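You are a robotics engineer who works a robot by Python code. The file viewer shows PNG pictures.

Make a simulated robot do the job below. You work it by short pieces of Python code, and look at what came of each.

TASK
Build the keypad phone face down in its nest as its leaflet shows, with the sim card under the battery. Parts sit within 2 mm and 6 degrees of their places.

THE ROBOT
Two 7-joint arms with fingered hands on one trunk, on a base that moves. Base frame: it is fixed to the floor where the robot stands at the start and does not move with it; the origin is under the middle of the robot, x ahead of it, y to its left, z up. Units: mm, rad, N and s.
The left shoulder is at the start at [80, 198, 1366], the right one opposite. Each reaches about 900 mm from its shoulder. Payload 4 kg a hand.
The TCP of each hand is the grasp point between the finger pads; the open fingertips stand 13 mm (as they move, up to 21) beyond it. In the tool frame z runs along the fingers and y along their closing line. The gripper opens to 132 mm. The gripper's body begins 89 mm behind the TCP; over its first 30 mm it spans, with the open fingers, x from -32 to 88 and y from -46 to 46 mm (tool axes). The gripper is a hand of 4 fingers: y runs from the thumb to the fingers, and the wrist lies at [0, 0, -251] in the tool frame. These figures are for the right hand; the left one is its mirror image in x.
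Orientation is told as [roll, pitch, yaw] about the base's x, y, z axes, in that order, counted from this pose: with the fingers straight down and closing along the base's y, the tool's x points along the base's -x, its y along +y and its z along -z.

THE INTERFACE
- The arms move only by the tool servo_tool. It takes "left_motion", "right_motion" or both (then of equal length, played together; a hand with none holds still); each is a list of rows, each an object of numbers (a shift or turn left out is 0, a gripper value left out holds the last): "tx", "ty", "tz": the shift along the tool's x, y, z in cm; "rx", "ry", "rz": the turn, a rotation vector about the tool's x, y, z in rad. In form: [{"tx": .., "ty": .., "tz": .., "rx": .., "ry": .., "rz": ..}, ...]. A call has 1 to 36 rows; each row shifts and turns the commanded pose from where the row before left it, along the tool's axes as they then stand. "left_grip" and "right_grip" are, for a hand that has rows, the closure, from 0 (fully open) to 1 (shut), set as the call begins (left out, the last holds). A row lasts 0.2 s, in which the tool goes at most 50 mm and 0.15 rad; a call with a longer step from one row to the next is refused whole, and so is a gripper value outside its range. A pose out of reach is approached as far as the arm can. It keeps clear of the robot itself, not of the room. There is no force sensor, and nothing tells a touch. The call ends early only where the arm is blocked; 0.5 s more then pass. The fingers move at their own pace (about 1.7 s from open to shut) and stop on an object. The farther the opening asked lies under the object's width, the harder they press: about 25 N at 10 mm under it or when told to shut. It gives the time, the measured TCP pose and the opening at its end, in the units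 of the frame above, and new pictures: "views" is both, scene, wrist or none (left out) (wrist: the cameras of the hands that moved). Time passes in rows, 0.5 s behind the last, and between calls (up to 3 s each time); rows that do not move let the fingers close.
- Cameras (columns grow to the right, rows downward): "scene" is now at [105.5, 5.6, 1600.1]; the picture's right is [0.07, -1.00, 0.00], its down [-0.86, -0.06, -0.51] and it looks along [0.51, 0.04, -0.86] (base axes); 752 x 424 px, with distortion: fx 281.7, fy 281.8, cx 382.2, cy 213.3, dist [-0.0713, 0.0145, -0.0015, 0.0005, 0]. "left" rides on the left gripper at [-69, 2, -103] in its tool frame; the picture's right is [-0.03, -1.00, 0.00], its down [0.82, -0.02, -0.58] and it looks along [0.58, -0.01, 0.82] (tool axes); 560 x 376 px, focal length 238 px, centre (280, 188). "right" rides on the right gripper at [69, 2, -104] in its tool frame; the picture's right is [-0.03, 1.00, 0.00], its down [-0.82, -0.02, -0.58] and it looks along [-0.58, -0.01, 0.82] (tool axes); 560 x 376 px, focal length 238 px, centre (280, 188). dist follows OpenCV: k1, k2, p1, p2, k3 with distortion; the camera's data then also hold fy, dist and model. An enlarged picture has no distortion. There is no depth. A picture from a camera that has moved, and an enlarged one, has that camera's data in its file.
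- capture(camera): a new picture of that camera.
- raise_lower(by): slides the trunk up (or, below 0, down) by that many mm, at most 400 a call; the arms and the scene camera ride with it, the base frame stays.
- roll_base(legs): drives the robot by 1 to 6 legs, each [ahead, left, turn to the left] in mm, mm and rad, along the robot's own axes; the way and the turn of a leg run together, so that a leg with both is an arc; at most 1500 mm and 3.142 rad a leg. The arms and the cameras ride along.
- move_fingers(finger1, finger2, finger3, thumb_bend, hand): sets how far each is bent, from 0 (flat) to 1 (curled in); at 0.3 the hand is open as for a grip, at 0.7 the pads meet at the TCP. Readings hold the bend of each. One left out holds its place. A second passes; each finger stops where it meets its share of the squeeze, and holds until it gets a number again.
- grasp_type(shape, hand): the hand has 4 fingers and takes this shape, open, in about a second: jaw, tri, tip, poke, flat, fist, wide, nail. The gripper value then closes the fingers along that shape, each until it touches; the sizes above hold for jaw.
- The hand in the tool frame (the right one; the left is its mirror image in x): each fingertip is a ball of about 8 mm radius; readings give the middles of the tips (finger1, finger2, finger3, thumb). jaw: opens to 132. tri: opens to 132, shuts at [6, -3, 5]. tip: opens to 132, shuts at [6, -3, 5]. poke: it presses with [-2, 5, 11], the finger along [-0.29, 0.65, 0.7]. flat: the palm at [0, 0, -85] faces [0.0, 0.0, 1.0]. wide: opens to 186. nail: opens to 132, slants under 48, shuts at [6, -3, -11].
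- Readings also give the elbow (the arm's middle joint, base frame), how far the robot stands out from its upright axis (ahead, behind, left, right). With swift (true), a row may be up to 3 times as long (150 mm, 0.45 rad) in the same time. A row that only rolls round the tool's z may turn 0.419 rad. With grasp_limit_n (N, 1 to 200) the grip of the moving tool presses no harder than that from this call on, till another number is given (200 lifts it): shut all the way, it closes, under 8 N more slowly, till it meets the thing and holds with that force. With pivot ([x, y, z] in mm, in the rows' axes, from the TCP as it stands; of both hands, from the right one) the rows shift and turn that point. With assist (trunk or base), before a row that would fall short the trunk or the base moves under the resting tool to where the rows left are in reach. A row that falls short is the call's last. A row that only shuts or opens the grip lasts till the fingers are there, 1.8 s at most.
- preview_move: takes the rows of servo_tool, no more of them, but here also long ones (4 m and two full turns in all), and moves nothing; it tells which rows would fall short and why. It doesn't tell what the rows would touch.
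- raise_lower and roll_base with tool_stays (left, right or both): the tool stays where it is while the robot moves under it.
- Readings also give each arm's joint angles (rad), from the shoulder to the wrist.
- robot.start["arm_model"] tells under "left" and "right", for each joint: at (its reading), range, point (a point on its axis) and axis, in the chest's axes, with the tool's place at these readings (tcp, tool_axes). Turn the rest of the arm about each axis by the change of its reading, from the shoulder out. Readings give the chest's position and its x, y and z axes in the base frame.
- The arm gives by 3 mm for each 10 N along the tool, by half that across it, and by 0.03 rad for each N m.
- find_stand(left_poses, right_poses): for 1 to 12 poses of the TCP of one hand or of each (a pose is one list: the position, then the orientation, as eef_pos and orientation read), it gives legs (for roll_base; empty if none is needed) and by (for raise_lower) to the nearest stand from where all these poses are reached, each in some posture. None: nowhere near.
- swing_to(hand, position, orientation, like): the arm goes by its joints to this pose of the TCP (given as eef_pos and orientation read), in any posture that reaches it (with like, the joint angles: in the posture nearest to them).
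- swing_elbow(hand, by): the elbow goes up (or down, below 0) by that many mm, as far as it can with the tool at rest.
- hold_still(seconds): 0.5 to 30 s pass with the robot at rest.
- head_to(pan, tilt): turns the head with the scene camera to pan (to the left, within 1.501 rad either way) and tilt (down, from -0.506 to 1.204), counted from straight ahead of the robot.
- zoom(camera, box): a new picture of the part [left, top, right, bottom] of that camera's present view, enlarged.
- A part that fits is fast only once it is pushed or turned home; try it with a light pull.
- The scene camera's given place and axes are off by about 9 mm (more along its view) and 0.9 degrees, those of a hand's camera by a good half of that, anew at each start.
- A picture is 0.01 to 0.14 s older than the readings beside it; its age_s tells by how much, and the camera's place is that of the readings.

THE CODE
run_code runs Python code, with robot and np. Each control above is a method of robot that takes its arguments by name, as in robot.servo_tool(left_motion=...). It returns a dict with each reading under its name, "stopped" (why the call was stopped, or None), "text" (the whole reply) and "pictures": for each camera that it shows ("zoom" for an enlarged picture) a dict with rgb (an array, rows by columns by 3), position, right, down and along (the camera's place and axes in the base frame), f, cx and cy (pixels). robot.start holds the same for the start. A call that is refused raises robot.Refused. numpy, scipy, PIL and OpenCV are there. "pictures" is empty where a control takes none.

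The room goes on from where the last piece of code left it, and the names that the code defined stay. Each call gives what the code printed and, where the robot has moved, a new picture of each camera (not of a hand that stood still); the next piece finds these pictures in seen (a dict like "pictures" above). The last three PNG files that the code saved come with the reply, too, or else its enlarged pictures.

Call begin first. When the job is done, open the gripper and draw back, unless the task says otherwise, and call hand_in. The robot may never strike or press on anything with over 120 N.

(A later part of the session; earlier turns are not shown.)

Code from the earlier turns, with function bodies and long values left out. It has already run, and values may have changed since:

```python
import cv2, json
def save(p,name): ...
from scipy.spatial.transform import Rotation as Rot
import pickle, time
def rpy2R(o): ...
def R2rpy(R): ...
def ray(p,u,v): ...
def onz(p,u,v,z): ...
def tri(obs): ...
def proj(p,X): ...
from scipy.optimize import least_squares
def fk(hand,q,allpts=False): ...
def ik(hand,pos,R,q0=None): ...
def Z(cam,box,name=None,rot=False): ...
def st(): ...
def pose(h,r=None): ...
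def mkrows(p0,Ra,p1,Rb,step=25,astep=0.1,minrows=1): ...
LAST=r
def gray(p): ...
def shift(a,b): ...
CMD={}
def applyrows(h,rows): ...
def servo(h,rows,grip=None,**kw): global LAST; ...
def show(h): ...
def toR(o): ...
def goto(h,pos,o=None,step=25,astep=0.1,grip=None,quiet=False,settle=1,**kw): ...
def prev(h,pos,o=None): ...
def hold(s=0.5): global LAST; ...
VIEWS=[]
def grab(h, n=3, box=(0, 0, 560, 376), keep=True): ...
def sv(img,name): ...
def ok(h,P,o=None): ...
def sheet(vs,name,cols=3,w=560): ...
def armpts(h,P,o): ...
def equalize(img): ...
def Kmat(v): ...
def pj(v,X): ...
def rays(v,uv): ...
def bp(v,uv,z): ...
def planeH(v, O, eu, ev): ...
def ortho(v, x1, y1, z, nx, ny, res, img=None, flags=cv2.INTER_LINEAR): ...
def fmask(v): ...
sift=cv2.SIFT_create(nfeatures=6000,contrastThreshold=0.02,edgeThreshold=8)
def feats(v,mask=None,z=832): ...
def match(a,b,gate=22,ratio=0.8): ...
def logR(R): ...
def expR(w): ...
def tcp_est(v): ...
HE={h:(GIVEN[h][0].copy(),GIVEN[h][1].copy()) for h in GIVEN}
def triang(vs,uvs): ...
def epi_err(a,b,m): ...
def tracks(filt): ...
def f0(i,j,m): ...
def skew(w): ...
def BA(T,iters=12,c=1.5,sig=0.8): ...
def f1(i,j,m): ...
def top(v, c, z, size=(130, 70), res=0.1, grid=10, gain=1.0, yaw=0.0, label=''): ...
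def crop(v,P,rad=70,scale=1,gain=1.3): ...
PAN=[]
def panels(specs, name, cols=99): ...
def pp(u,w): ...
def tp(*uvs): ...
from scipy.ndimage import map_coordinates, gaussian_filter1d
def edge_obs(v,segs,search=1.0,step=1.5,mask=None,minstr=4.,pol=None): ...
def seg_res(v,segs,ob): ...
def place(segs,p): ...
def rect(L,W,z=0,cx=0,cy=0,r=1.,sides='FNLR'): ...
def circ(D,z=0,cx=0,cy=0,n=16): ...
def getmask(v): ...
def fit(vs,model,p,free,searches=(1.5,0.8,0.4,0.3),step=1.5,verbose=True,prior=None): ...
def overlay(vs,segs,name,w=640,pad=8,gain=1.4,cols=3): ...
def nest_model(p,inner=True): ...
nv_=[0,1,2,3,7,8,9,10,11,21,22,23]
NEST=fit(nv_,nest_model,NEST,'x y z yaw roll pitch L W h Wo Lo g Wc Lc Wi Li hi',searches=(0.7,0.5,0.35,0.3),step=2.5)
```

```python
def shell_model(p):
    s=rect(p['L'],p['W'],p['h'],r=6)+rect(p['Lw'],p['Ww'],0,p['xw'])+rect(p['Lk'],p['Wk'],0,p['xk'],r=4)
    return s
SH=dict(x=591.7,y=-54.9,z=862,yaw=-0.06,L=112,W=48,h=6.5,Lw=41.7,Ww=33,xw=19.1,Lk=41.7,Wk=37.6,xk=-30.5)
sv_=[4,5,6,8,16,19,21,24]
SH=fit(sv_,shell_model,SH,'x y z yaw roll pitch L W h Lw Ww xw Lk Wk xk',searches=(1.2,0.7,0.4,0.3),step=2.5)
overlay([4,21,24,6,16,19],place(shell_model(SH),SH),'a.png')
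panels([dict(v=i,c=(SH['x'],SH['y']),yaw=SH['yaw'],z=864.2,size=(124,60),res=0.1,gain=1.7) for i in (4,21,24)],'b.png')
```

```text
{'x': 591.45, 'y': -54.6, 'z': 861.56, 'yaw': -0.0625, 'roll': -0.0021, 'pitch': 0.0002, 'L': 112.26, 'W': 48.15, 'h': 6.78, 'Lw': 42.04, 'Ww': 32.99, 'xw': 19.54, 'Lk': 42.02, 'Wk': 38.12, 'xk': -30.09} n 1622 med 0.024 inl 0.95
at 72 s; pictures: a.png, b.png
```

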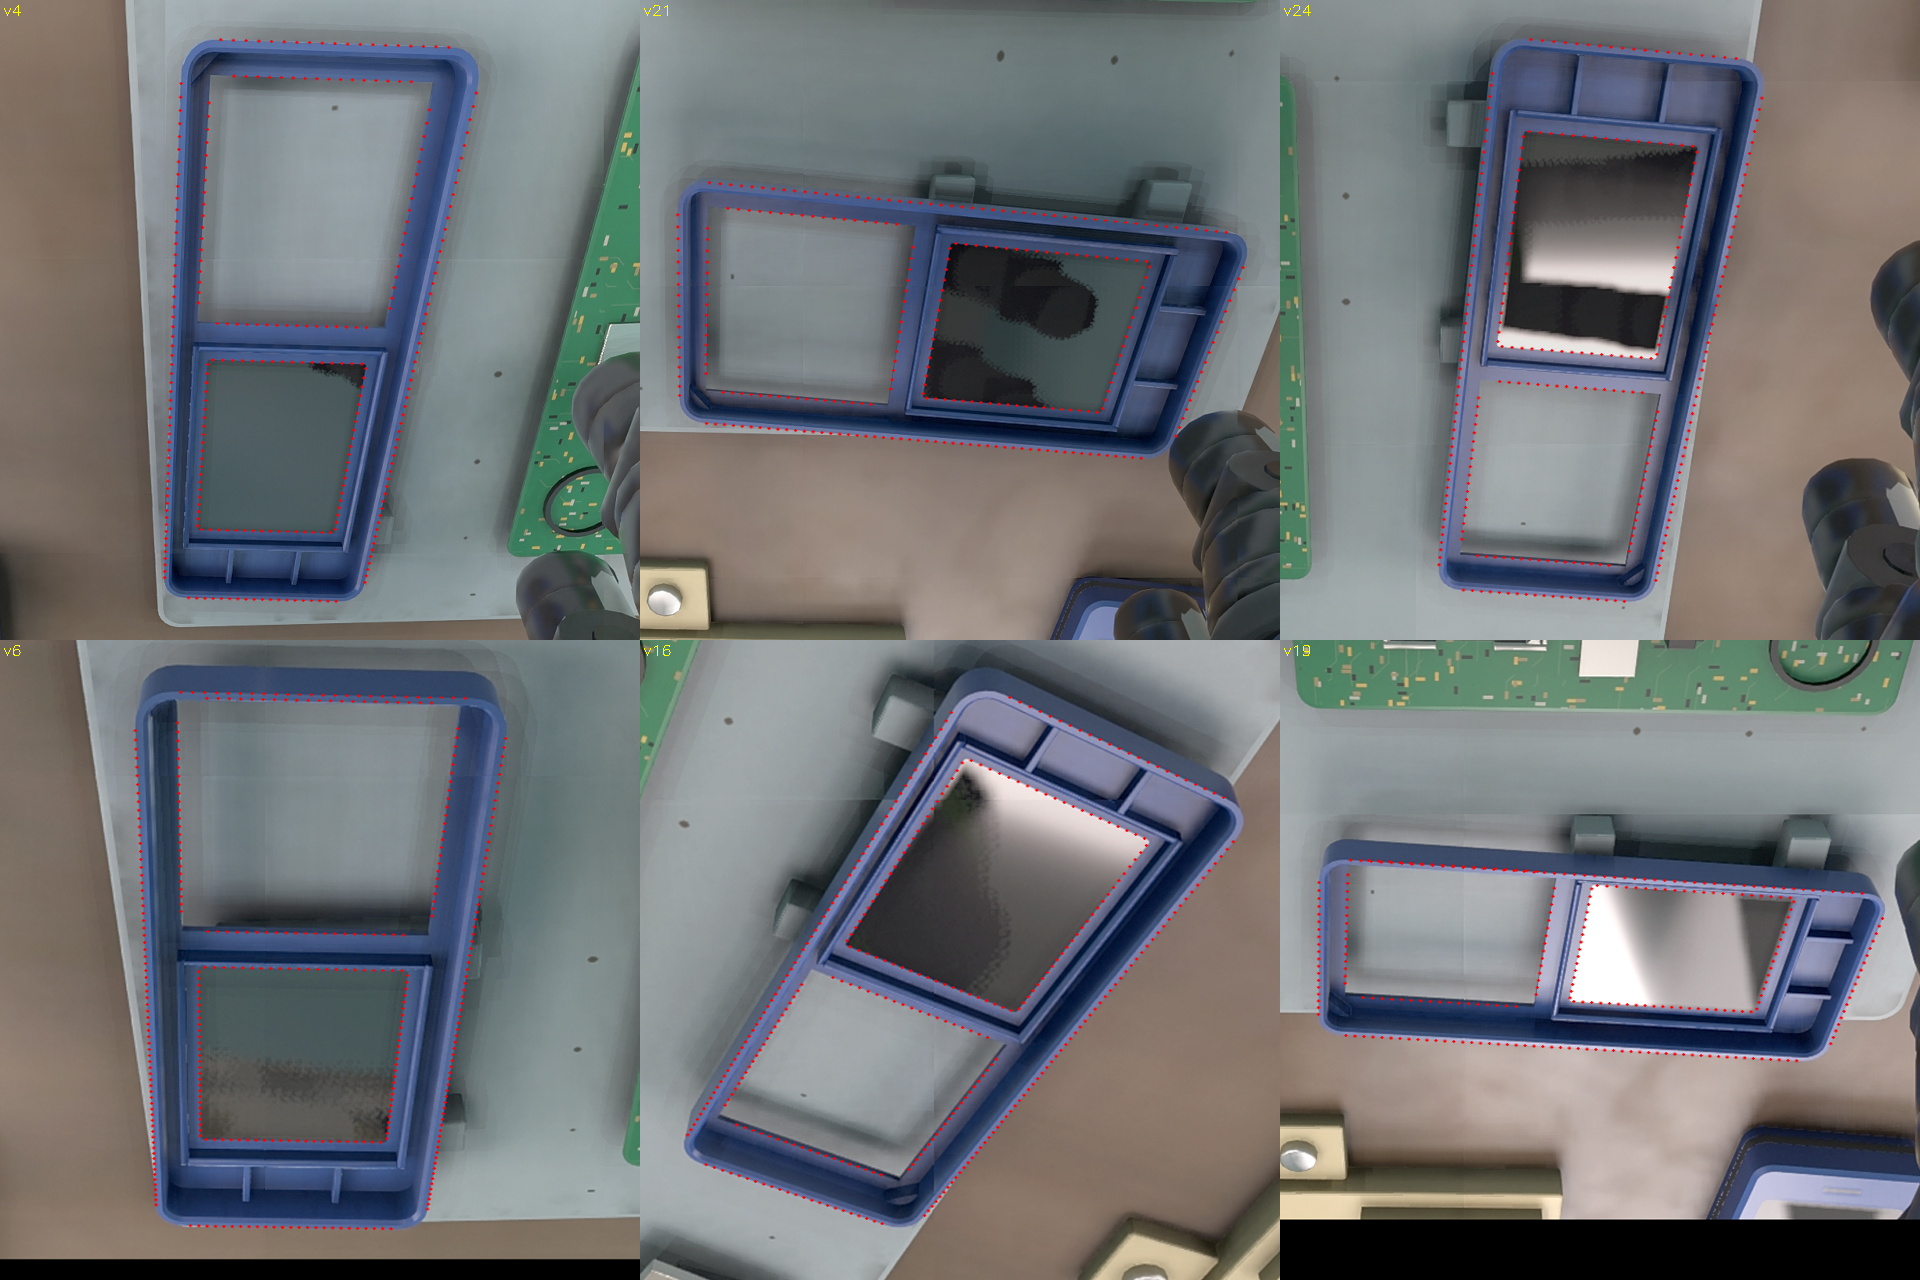

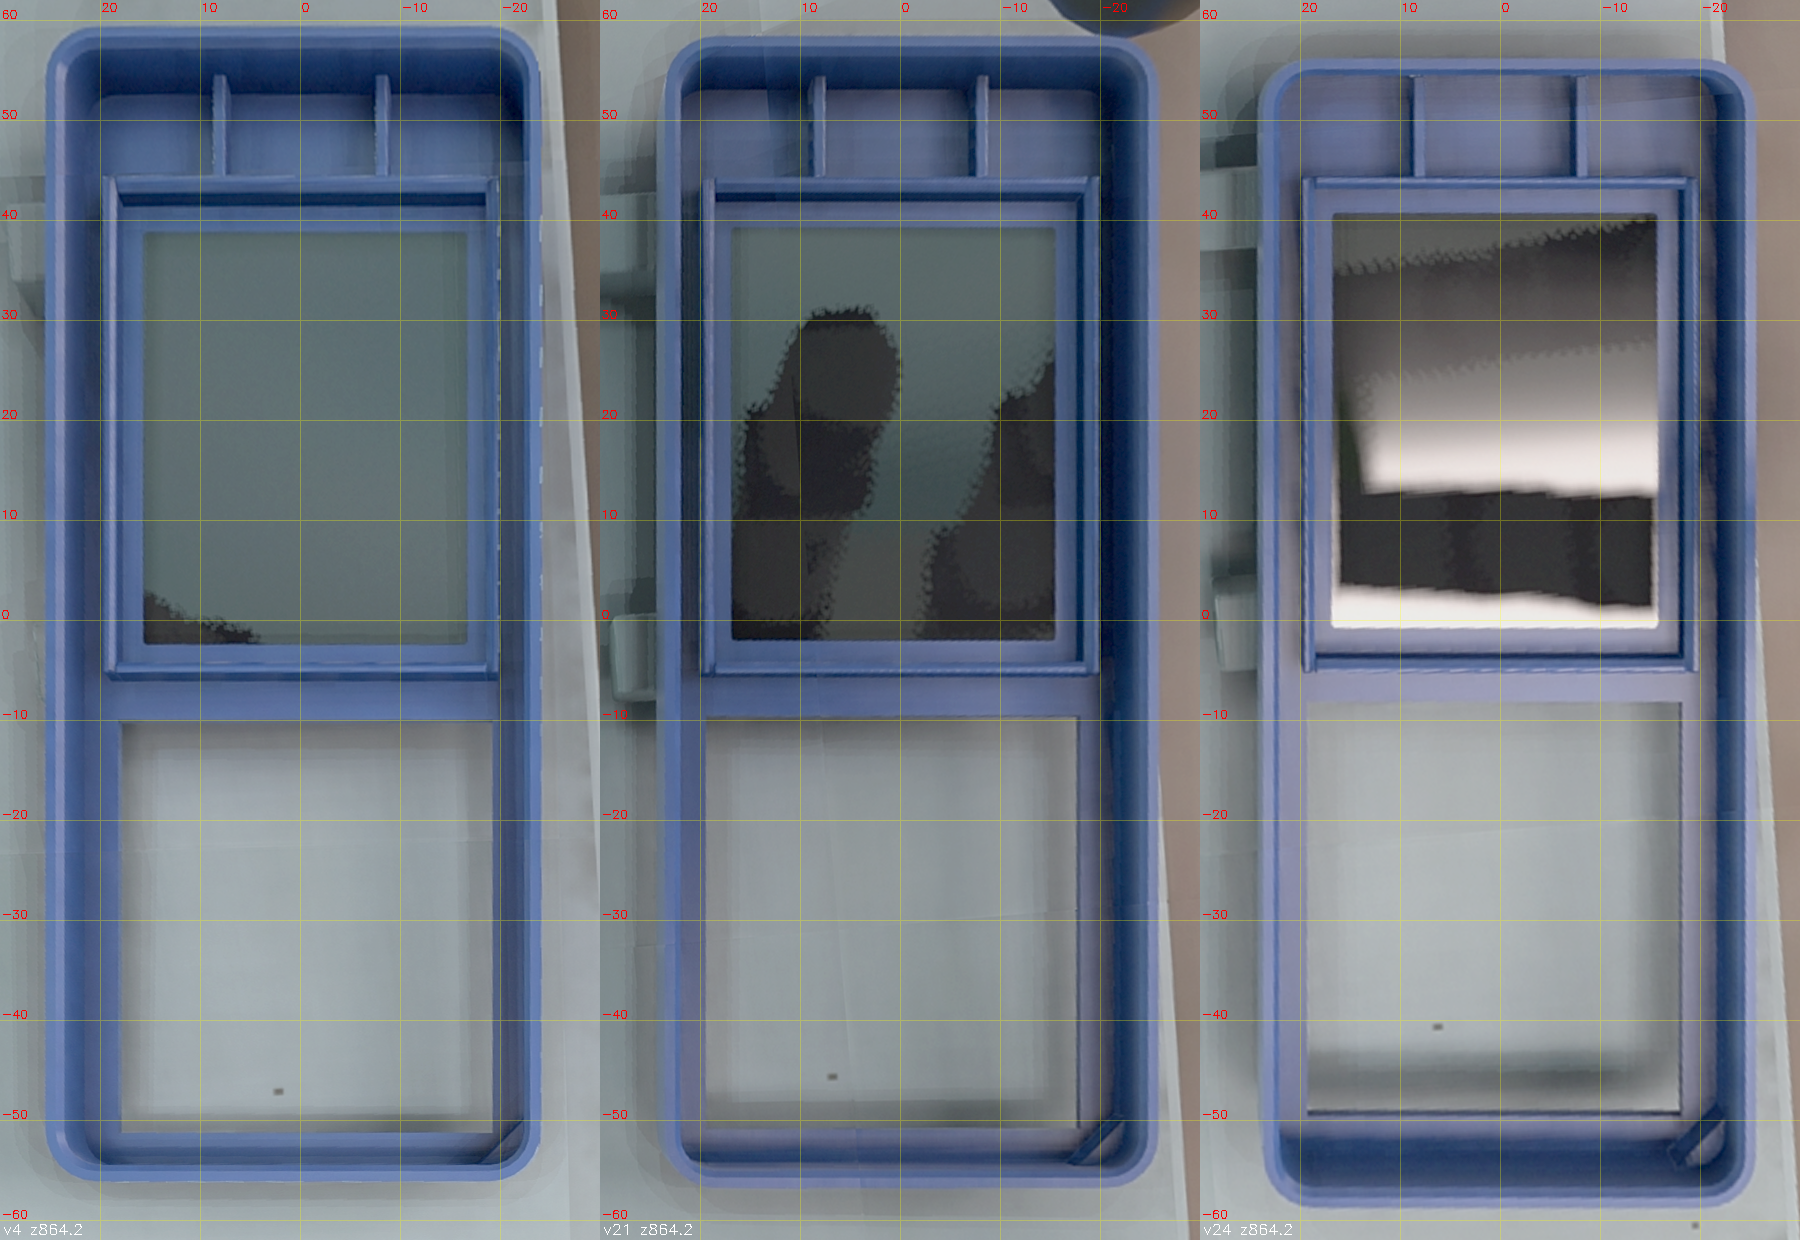

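```python
def init_pose(v):
    p,R=tcp_est(v); t,Rh=HE[v['h']]; v['R']=R@Rh; v['t']=p+R@t
def look(h,n=4,box=(0,0,560,282)):
    v=grab(h,n,box); v['img']=equalize(v['img']); init_pose(v); return v
n0=len(VIEWS)
for P,o in [([470,-20,910],[0,0,0]),([470,70,910],[0,0,0]),([470,150,910],[0,0,0]),([480,100,910],[0,0,1.0]),([470,40,905],[0,0,1.57]),([470,-40,905],[0,0,1.57])]:
    print(armpts('left',P,o)[2][2:5,1].max())
    if ok('left',P,o):
        goto('left',P,o); hold(); print(LAST['stands out']); look('left')
sheet(VIEWS[n0:],'a.png')
```

```text
241.5720310971138
left [470.9 -20.  912.6] [ 0.002 -0.003 -0.001] w 131.9 | read-cmd [0.9 0.  2.6] [ 0.002 -0.003 -0.001]
[438.0, 275.0, 323.0, 505.0]
240.30050529250403
left [466.4  69.3 911.9] [ 0.    -0.001 -0.001] w 131.9 | read-cmd [-3.6 -0.7  1.9] [-0.    -0.001 -0.001]
[434.0, 275.0, 318.0, 505.0]
217.60165921740358
left [468.4 149.9 912.5] [ 0.002 -0.001 -0.001] w 131.9 | read-cmd [-1.6 -0.1  2.5] [ 0.002 -0.001 -0.001]
[437.0, 275.0, 281.0, 504.0]
225.68026881984215
left [480.1 100.6 910.7] [ 0.001 -0.001  1.003] w 131.9 | read-cmd [0.1 0.6 0.7] [0.001 0.    0.003]
[437.0, 275.0, 297.0, 505.0]
229.10590488476123
left [471.8  39.  903.7] [ 0.003 -0.008  1.57 ] w 131.9 | read-cmd [ 1.8 -1.  -1.3] [0.008 0.003 0.   ]
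[427.0, 275.0, 306.0, 505.0]
217.8581968894214
left [468.7 -40.9 904. ] [ 0.002 -0.005  1.567] w 131.9 | read-cmd [-1.3 -0.9 -1. ] [ 0.005  0.002 -0.003]
[424.0, 275.0, 300.0, 505.0]
at 85 s; pictures: scene, left, a.png
```

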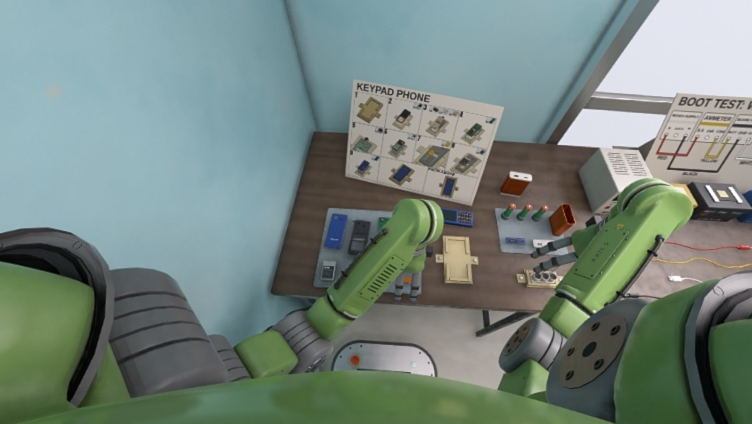

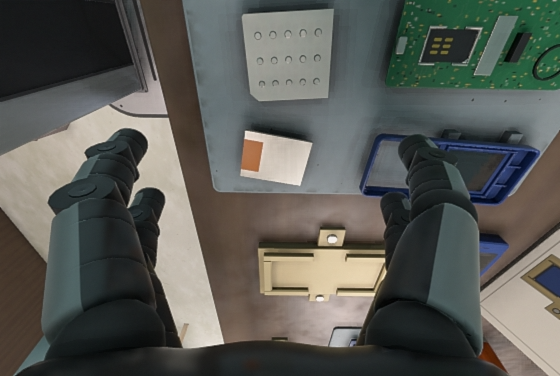

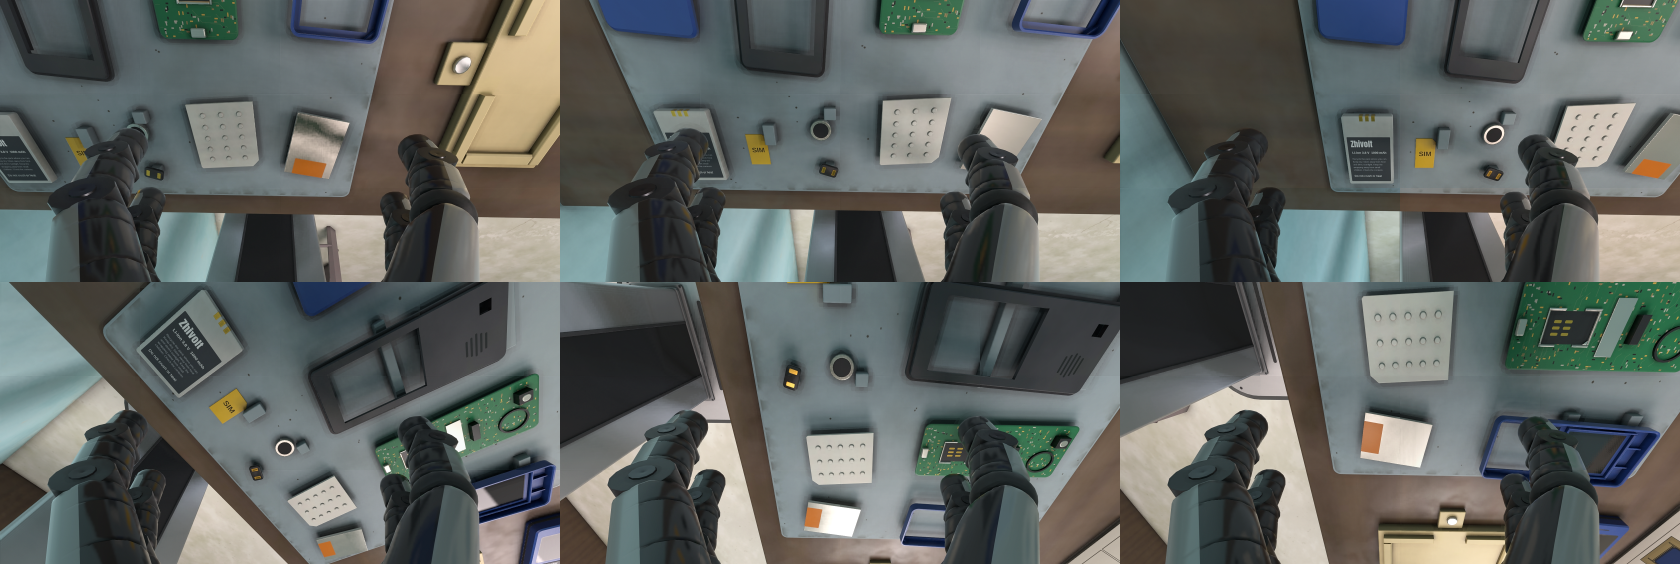

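```python
goto('left',[560,40,960],[0,0,1.0]); print(LAST['stands out'])
def resync():
    hold(1.0)
    for h in ('left','right'): CMD[h]=list(pose(h))
LAST=robot.roll_base(legs=[[0,-45,0]]); print(LAST['stopped'],LAST['robot x, y, heading'],LAST['stands out'])
resync(); show('left'); show('right')
def feats(v,mask=None,z=858,region=(760,240,360,560)):
    g=cv2.cvtColor(v['img'],cv2.COLOR_RGB2GRAY); gx,gy,nx,ny=region; gr=0.22
    m,_=ortho(v,gx,gy,z,nx,ny,gr,img=getmask(v) if mask is None else mask,flags=cv2.INTER_NEAREST)
    m=cv2.erode(m,np.ones((21,21),np.uint8)); x,y,w,h=cv2.boundingRect(m)
    v['xy']=np.zeros((0,2));v['uv']=np.zeros((0,2));v['des']=np.zeros((0,128),np.float32)
    if w<20 or h<20: return
    gx-=y*gr; gy-=x*gr; m=m[y:y+h,x:x+w]
    H=planeH(v,[gx,gy,z],[0,-gr,0],[-gr,0,0]); o=cv2.warpPerspective(cv2.GaussianBlur(g,(0,0),0.7),H,(w,h),flags=cv2.INTER_LINEAR|cv2.WARP_INVERSE_MAP)
    kp=[k for k in sift.detect(o,m) if k.size<22]; u={}
    for k in kp: k.angle=0; u[(round(k.pt[0],1),round(k.pt[1],1))]=k
    if not u: return
    kp,des=sift.compute(o,list(u.values())); pt=np.array([k.pt for k in kp])-0.25
    v['uv']=cv2.perspectiveTransform(pt[None],H)[0]; v['xy']=np.stack([gx-pt[:,1]*gr,gy-pt[:,0]*gr],-1)
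    v['des']=np.sqrt(des/(des.sum(1,keepdims=True)+1e-6)).astype(np.float32)
t0=time.time()
for v in VIEWS: v.pop('fimg',None)
for v in VIEWS: feats(v)
print([len(v['uv']) for v in VIEWS],time.time()-t0)
```

```text
left [557.4  38.2 961. ] [-0.002  0.     1.001] w 131.9 | read-cmd [-2.6 -1.8  1. ] [-0.001 -0.002  0.001]
[515.0, 275.0, 289.0, 505.0]
None [124.7, -41.1, 0.006] [516.0, 275.0, 285.0, 508.0]
left [559.7  -6.8 960.6] [ 0.    -0.004  0.998] w 131.9 | read-cmd [0. 0. 0.] [0. 0. 0.]
right [ 477.2 -462.4  981.1] [-0.003  0.008 -0.006] w 131.9 | read-cmd [0. 0. 0.] [0. 0. 0.]
[387, 296, 377, 542, 514, 777, 511, 617, 610, 280, 199, 546, 808, 824, 199, 637, 830, 950, 1055, 733, 628, 370, 172, 470, 784, 489, 318, 557, 808, 468, 572] 58.7122106552124
at 90 s; pictures: scene, right, left
```

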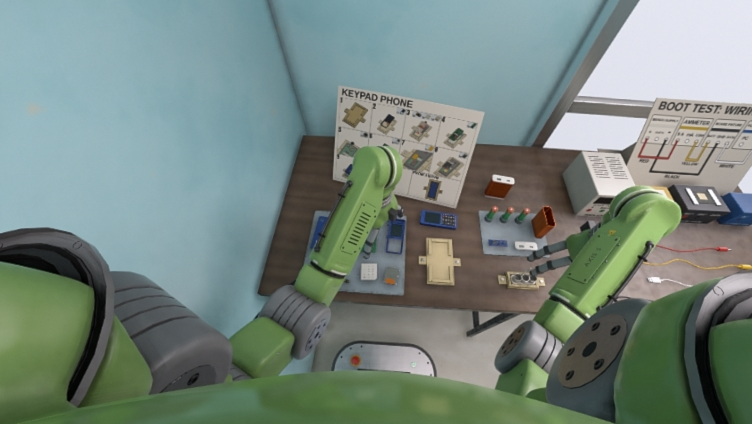

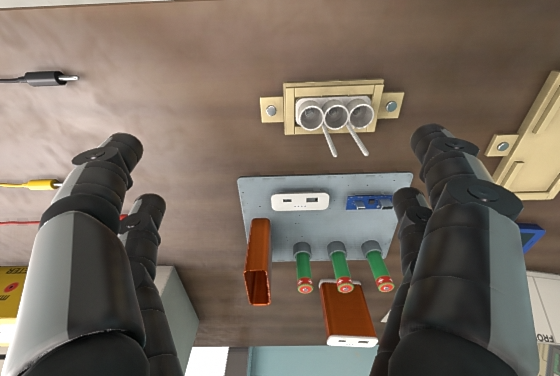

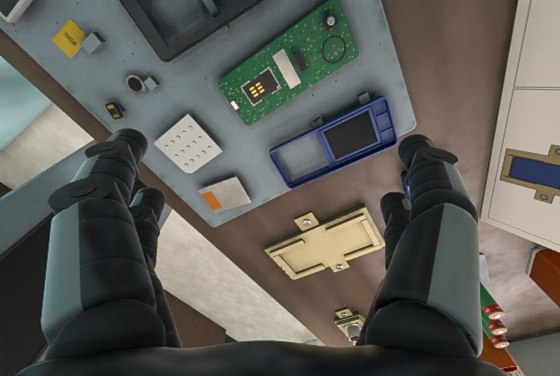

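```python
PARK_L=([520,200,1000],[0,0,0])
print(armpts('left',*PARK_L))
if ok('left',*PARK_L): goto('left',*PARK_L); print(LAST['stands out'])
n0=len(VIEWS)
goto('right',[480,-200,960],[0,0,0])
for P,o in [([470,-190,900],[0,0,0]),([450,-40,905],[0,0,0]),([440,20,905],[0,0,0.4]),([460,-20,905],[0,0,1.2]),([500,-100,905],[0,0,1.57])]:
    if ok('right',P,o):
        goto('right',P,o); hold(); v=look('right'); feats(v)
sheet(VIEWS[n0:],'a.png')
```

```text
(array([ 0.14, -0.79,  1.52,  1.23,  2.12,  2.55, -2.74]), np.float64(0.0), array([[ 207.878,  154.903, 1490.789],
       [ 207.84 ,  154.947, 1390.688],
       [  89.582,  138.056, 1272.581],
       [ 226.529,  157.76 , 1170.841],
       [ 329.534,  172.578, 1173.851],
       [ 520.046,  199.995, 1251.32 ],
       [ 519.983,  199.984, 1181.32 ]]))
NOT OK [520, 200, 1000] [0, 0, 0] left hand would fall short: row 8 (row 8: the arm would meet the robot's body; short by 7.0 mm and 0.035 rad; another posture of the arm reaches the last pose; with assist the robot looks for a place from which the rows are in reach)
left fingertips at the last pose, as now bent (base frame): [[537.0, 274.0, 995.0], [501.0, 274.0, 995.0], [501.0, 126.0, 995.0], [537.0, 126.0, 995.0]]
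STOPPED stopped in row 8 (right hand): the arm was blocked (arm near the robot's body); the commanded pose is now the measured one
Traceback (most recent call last):
  File "code28", line 6, in <module>
    goto('right',[480,-200,960],[0,0,0])
    ~~~~^^^^^^^^^^^^^^^^^^^^^^^^^^^^^^^^
  File "code12", line 28, in goto
    r=servo(h,mkrows(p0,Ra,np.array(pos,float),Rb,step,astep)+[dict(tx=0.)]*settle,grip,**kw)
  File "code12", line 19, in servo
    print('STOPPED',LAST['stopped']); CMD[h]=list(pose(h)); raise RuntimeError('stopped')
                                                            ^^^^^^^^^^^^^^^^^^^^^^^^^^^^^
RuntimeError: stopped
at 91 s; pictures: scene, right
```

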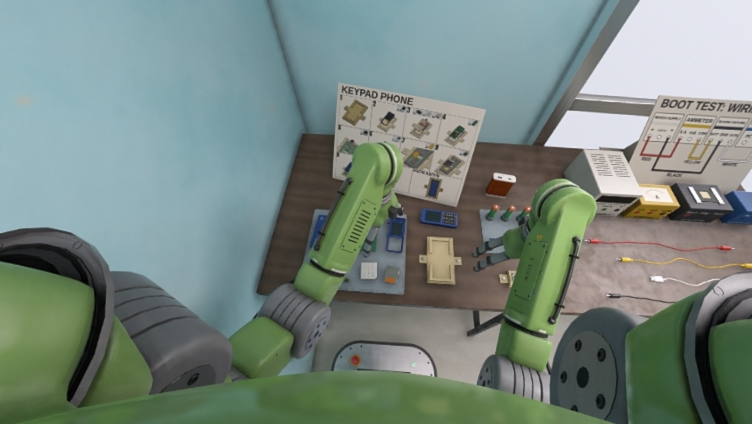

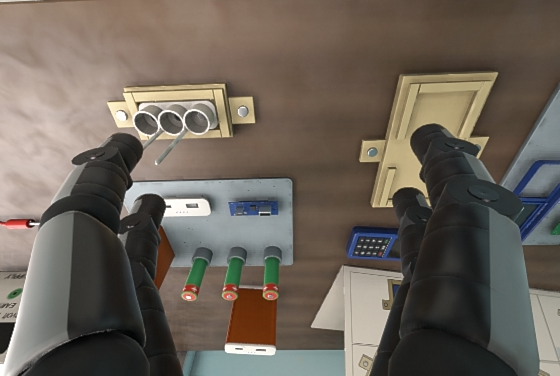

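```python
print(LAST['text'])
LAST=robot.roll_base(legs=[[-65,0,0]],tool_stays='both'); print(LAST['stopped'],LAST['robot x, y, heading'],LAST['stands out'],LAST['chest position'])
resync(); show('left'); show('right')
PARK_L=([520,200,980],[0,0,0])
if ok('left',*PARK_L): goto('left',*PARK_L); print(LAST['stands out'],LAST['chest position'])
```

```text
clock: 91.4
left_eef_pos: [559.3, -7.0, 960.3]
left_orientation: [0.002, -0.004, 0.999]
left_width: 131.9
left_shape: jaw
left_bend: [0.3, 0.3, 0.3, 0.3]
left_fingertips: [[-18.7, 74.0, 4.9], [18.3, 73.6, 5.3], [17.8, -74.5, 4.8], [-18.0, -74.1, 5.3]]
left_joint angles: [-0.436, -0.262, 0.976, 1.293, 2.004, 2.683, -1.276]
left_elbow: [292.7, 116.0, 1113.8]
right_eef_pos: [480.2, -326.3, 970.0]
right_orientation: [-0.01, 0.006, -0.007]
right_width: 131.9
right_shape: jaw
right_bend: [0.3, 0.3, 0.3, 0.3]
right_fingertips: [[17.7, 73.6, 4.3], [-18.1, 73.6, 4.3], [-17.7, -74.5, 4.8], [17.6, -74.1, 5.3]]
right_joint angles: [0.298, -0.73, 1.182, 1.573, 1.943, 2.742, 0.094]
right_elbow: [201.0, -237.4, 1118.4]
right joints allow a turn about the tool's z of: [2.967, 0.0]
trunk travel left (down, up): [-791.0, 49.0]
robot x, y, heading: [124.7, -40.8, 0.006]
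stands out: [515.0, 275.0, 290.0, 368.0]
chest position: [129.6, -45.5, 1381.5]
chest axes: [[1.0, 0.0069, -0.0014], [-0.0069, 1.0, 0.0008], [0.0014, -0.0008, 1.0]]
head pan, tilt: [0.075, 1.03]
stopped in row 8 (right hand): the arm was blocked (arm near the robot's body); the commanded pose is now the measured one
None [62.8, -40.8, 0.008] [580.0, 275.0, 285.0, 367.0] [68.3, -45.2, 1382.5]
left [561.6  -6.9 960.7] [ 0.    -0.004  0.999] w 131.9 | read-cmd [0. 0. 0.] [0. 0. 0.]
right [ 483.5 -326.2  970.4] [-0.01   0.004 -0.008] w 131.9 | read-cmd [0. 0. 0.] [0. 0. 0.]
left [518.1 201.8 979.2] [0.004 0.001 0.   ] w 131.9 | read-cmd [-1.9  1.8 -0.8] [ 0.004  0.001 -0.   ]
[549.0, 275.0, 327.0, 367.0] [67.4, -45.5, 1381.4]
at 98 s; pictures: scene, left
```

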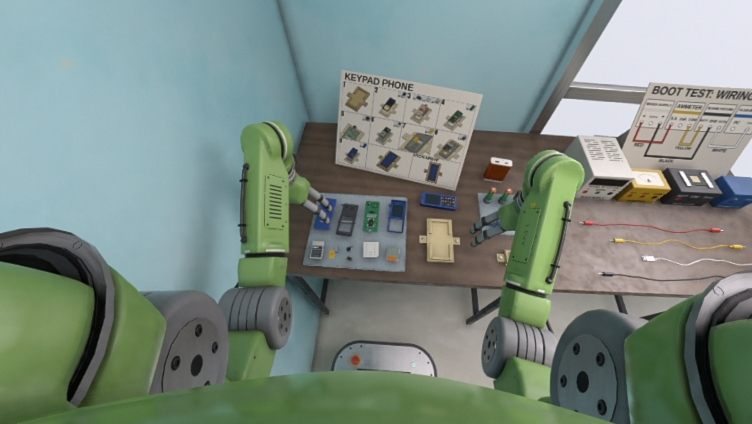

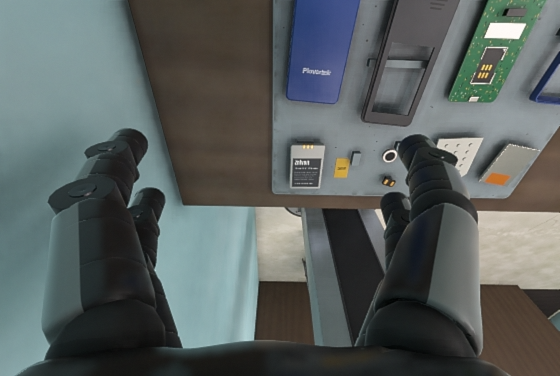

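```python
def goto(h,pos,o=None,step=25,astep=0.1,grip=None,quiet=False,settle=1,**kw):
    p0,Ra=CMD[h]
    Rb=Ra if o is None else toR(o)
    if np.linalg.norm(np.array(pos)-p0)>25 or np.linalg.norm(logR(Ra.T@Rb))>0.2:
        if not ok(h,pos,Rb): raise RuntimeError('not in reach')
    r=servo(h,mkrows(p0,Ra,np.array(pos,float),Rb,step,astep)+[dict(tx=0.)]*settle,grip,**kw)
    if not quiet: show(h)
    return r
n0=len(VIEWS)
goto('right',[480,-200,950],[0,0,0])
for P,o in [([470,-190,900],[0,0,0]),([450,-40,905],[0,0,0]),([440,20,905],[0,0,0.4]),([460,-20,905],[0,0,1.2]),([500,-100,905],[0,0,1.57])]:
    if ok('right',P,o):
        goto('right',P,o); hold(); v=look('right'); feats(v)
sheet(VIEWS[n0:],'a.png')
```

```text
right [ 480.1 -198.3  951.1] [-0.004  0.003  0.001] w 131.9 | read-cmd [0.1 1.7 1.1] [-0.004  0.003  0.001]
right [ 472.3 -188.7  899.9] [-0.004  0.003  0.001] w 131.9 | read-cmd [ 2.3  1.3 -0.1] [-0.004  0.003  0.001]
right [447.4 -37.4 908.7] [-0.005  0.003  0.   ] w 131.9 | read-cmd [-2.6  2.6  3.7] [-0.005  0.003  0.   ]
right [438.6  22.4 906. ] [-0.003 -0.001  0.401] w 131.9 | read-cmd [-1.4  2.4  1. ] [-0.002 -0.002  0.001]
right [459.4 -18.1 906.6] [0.003 0.002 1.202] w 131.9 | read-cmd [-0.6  1.9  1.6] [-0.001  0.004  0.002]
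right [ 500.  -100.5  904.3] [0.002 0.001 1.576] w 131.9 | read-cmd [ 0.  -0.5 -0.7] [-0.001  0.002  0.006]
at 110 s; pictures: scene, right, a.png
```

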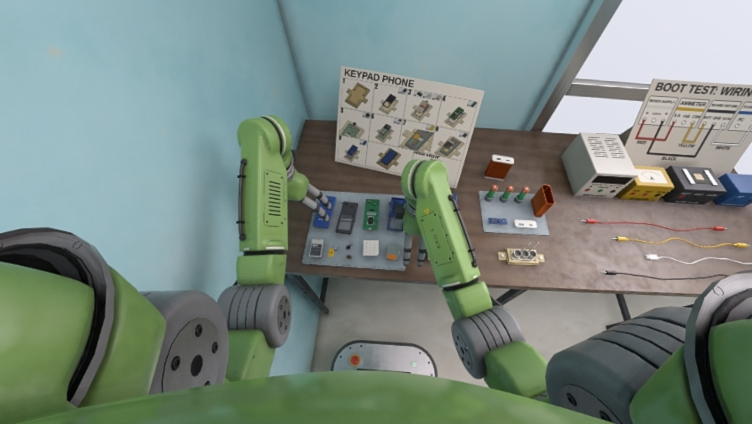

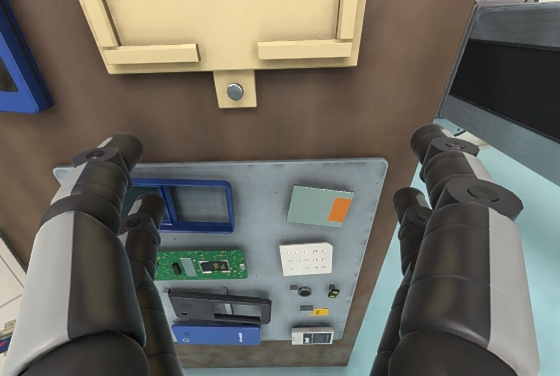

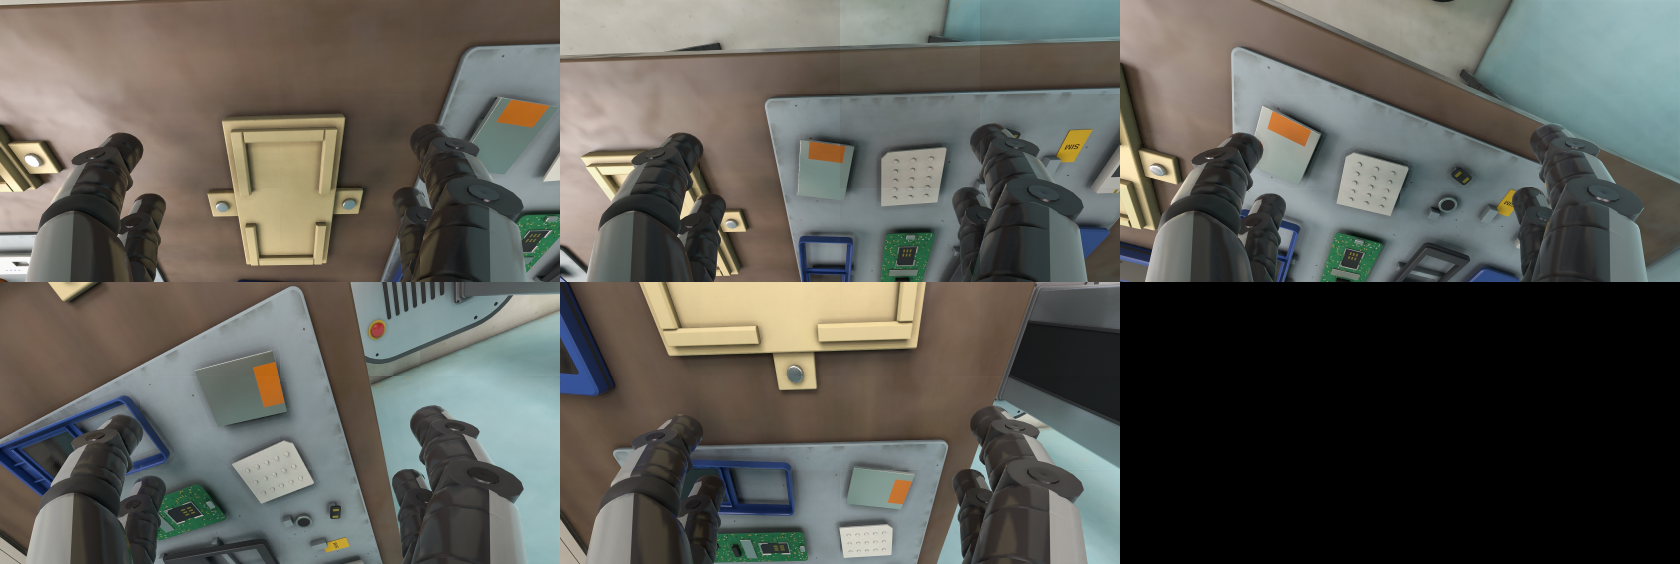

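```python
MT={}
for i in range(len(VIEWS)):
    for j in range(i+1,len(VIEWS)):
        m=match(VIEWS[i],VIEWS[j],gate=14)
        if len(m)>=5: MT[i,j]=m
T=tracks(f0); res=BA(T,iters=8)
T=tracks(f1); res=BA(T,iters=8)
print(np.round(res[5][:len(VIEWS)*6].reshape(-1,6)*[.6,.6,.6,2,2,2],1)[25:])
print([int(((res[2]==n)&(res[4]<2)).sum()) for n in range(len(VIEWS))])
NEST=fit(nv_,nest_model,NEST,'x y z yaw roll pitch',searches=(0.7,0.5,0.3),step=2.5)
SH=fit(sv_,shell_model,SH,'x y z yaw roll pitch',searches=(0.7,0.4,0.3),step=2.5)
for v in VIEWS: v.pop('fimg',None)
panels([dict(v=i,c=(475,-25),z=862,size=(70,130),res=0.14,gain=1.0) for i in (25,32,30,34)],'a.png',cols=2)
panels([dict(v=i,c=(465,120),z=860,size=(70,160),res=0.1,gain=1.0) for i in (27,28)],'b.png',cols=1)
```

```text
pts 2133 obs 11527 median err 0.25 inl 0.949 prior rms [0.706 0.57  0.616 0.372 0.32  0.373]
left [ -72.141   -1.262 -108.892] d [-2.705 -3.293 -4.83 ] [0.427 0.027 0.163]
right [  67.784    3.511 -100.854] d [-1.237  2.295  3.077] [-0.078 -0.094  0.229]
pts 2132 obs 11383 median err 0.25 inl 0.964 prior rms [0.709 0.562 0.625 0.386 0.328 0.381]
left [ -72.133   -1.278 -108.949] d [-2.698 -3.309 -4.887] [0.431 0.022 0.164]
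right [  67.775    3.549 -100.903] d [-1.246  2.333  3.028] [-0.079 -0.103  0.225]
[[-0.1 -0.2 -1.2 -0.3 -0.6 -0.7]
 [-0.1 -0.  -0.3 -0.8 -0.1 -0.4]
 [ 0.4 -0.2 -0.   0.6 -0.8 -1. ]
 [-0.4 -0.1  0.5 -0.2 -0.2 -0.2]
 [-0.6 -0.3  0.1 -0.   1.2  0.5]
 [ 0.2  0.7  0.2 -0.3 -0.   0.9]
 [-0.2  0.2  0.1  0.2  0.5  0.4]
 [ 0.1 -0.2  0.1  1.1 -0.7 -0.4]
 [-0.1 -0.5  0.2  1.  -0.3 -0.9]
 [-0.3 -0.1 -0.3 -0.7 -0.1 -0.5]
 [-0.4 -0.   0.5 -0.8  2.   1.7]]
[255, 194, 131, 312, 264, 513, 261, 237, 326, 185, 67, 343, 544, 478, 99, 422, 527, 592, 709, 408, 437, 163, 46, 252, 446, 237, 137, 331, 434, 246, 299, 68, 267, 251, 231, 258]
{'x': 523.68, 'y': -184.59, 'z': 857.86, 'yaw': 0.0003, 'roll': -0.0001, 'pitch': 0.0002} n 4680 med 0.046 inl 0.79
{'x': 591.61, 'y': -54.37, 'z': 861.61, 'yaw': -0.0632, 'roll': -0.0017, 'pitch': 0.0003} n 1614 med 0.024 inl 0.95
at 110 s; pictures: a.png, b.png
```

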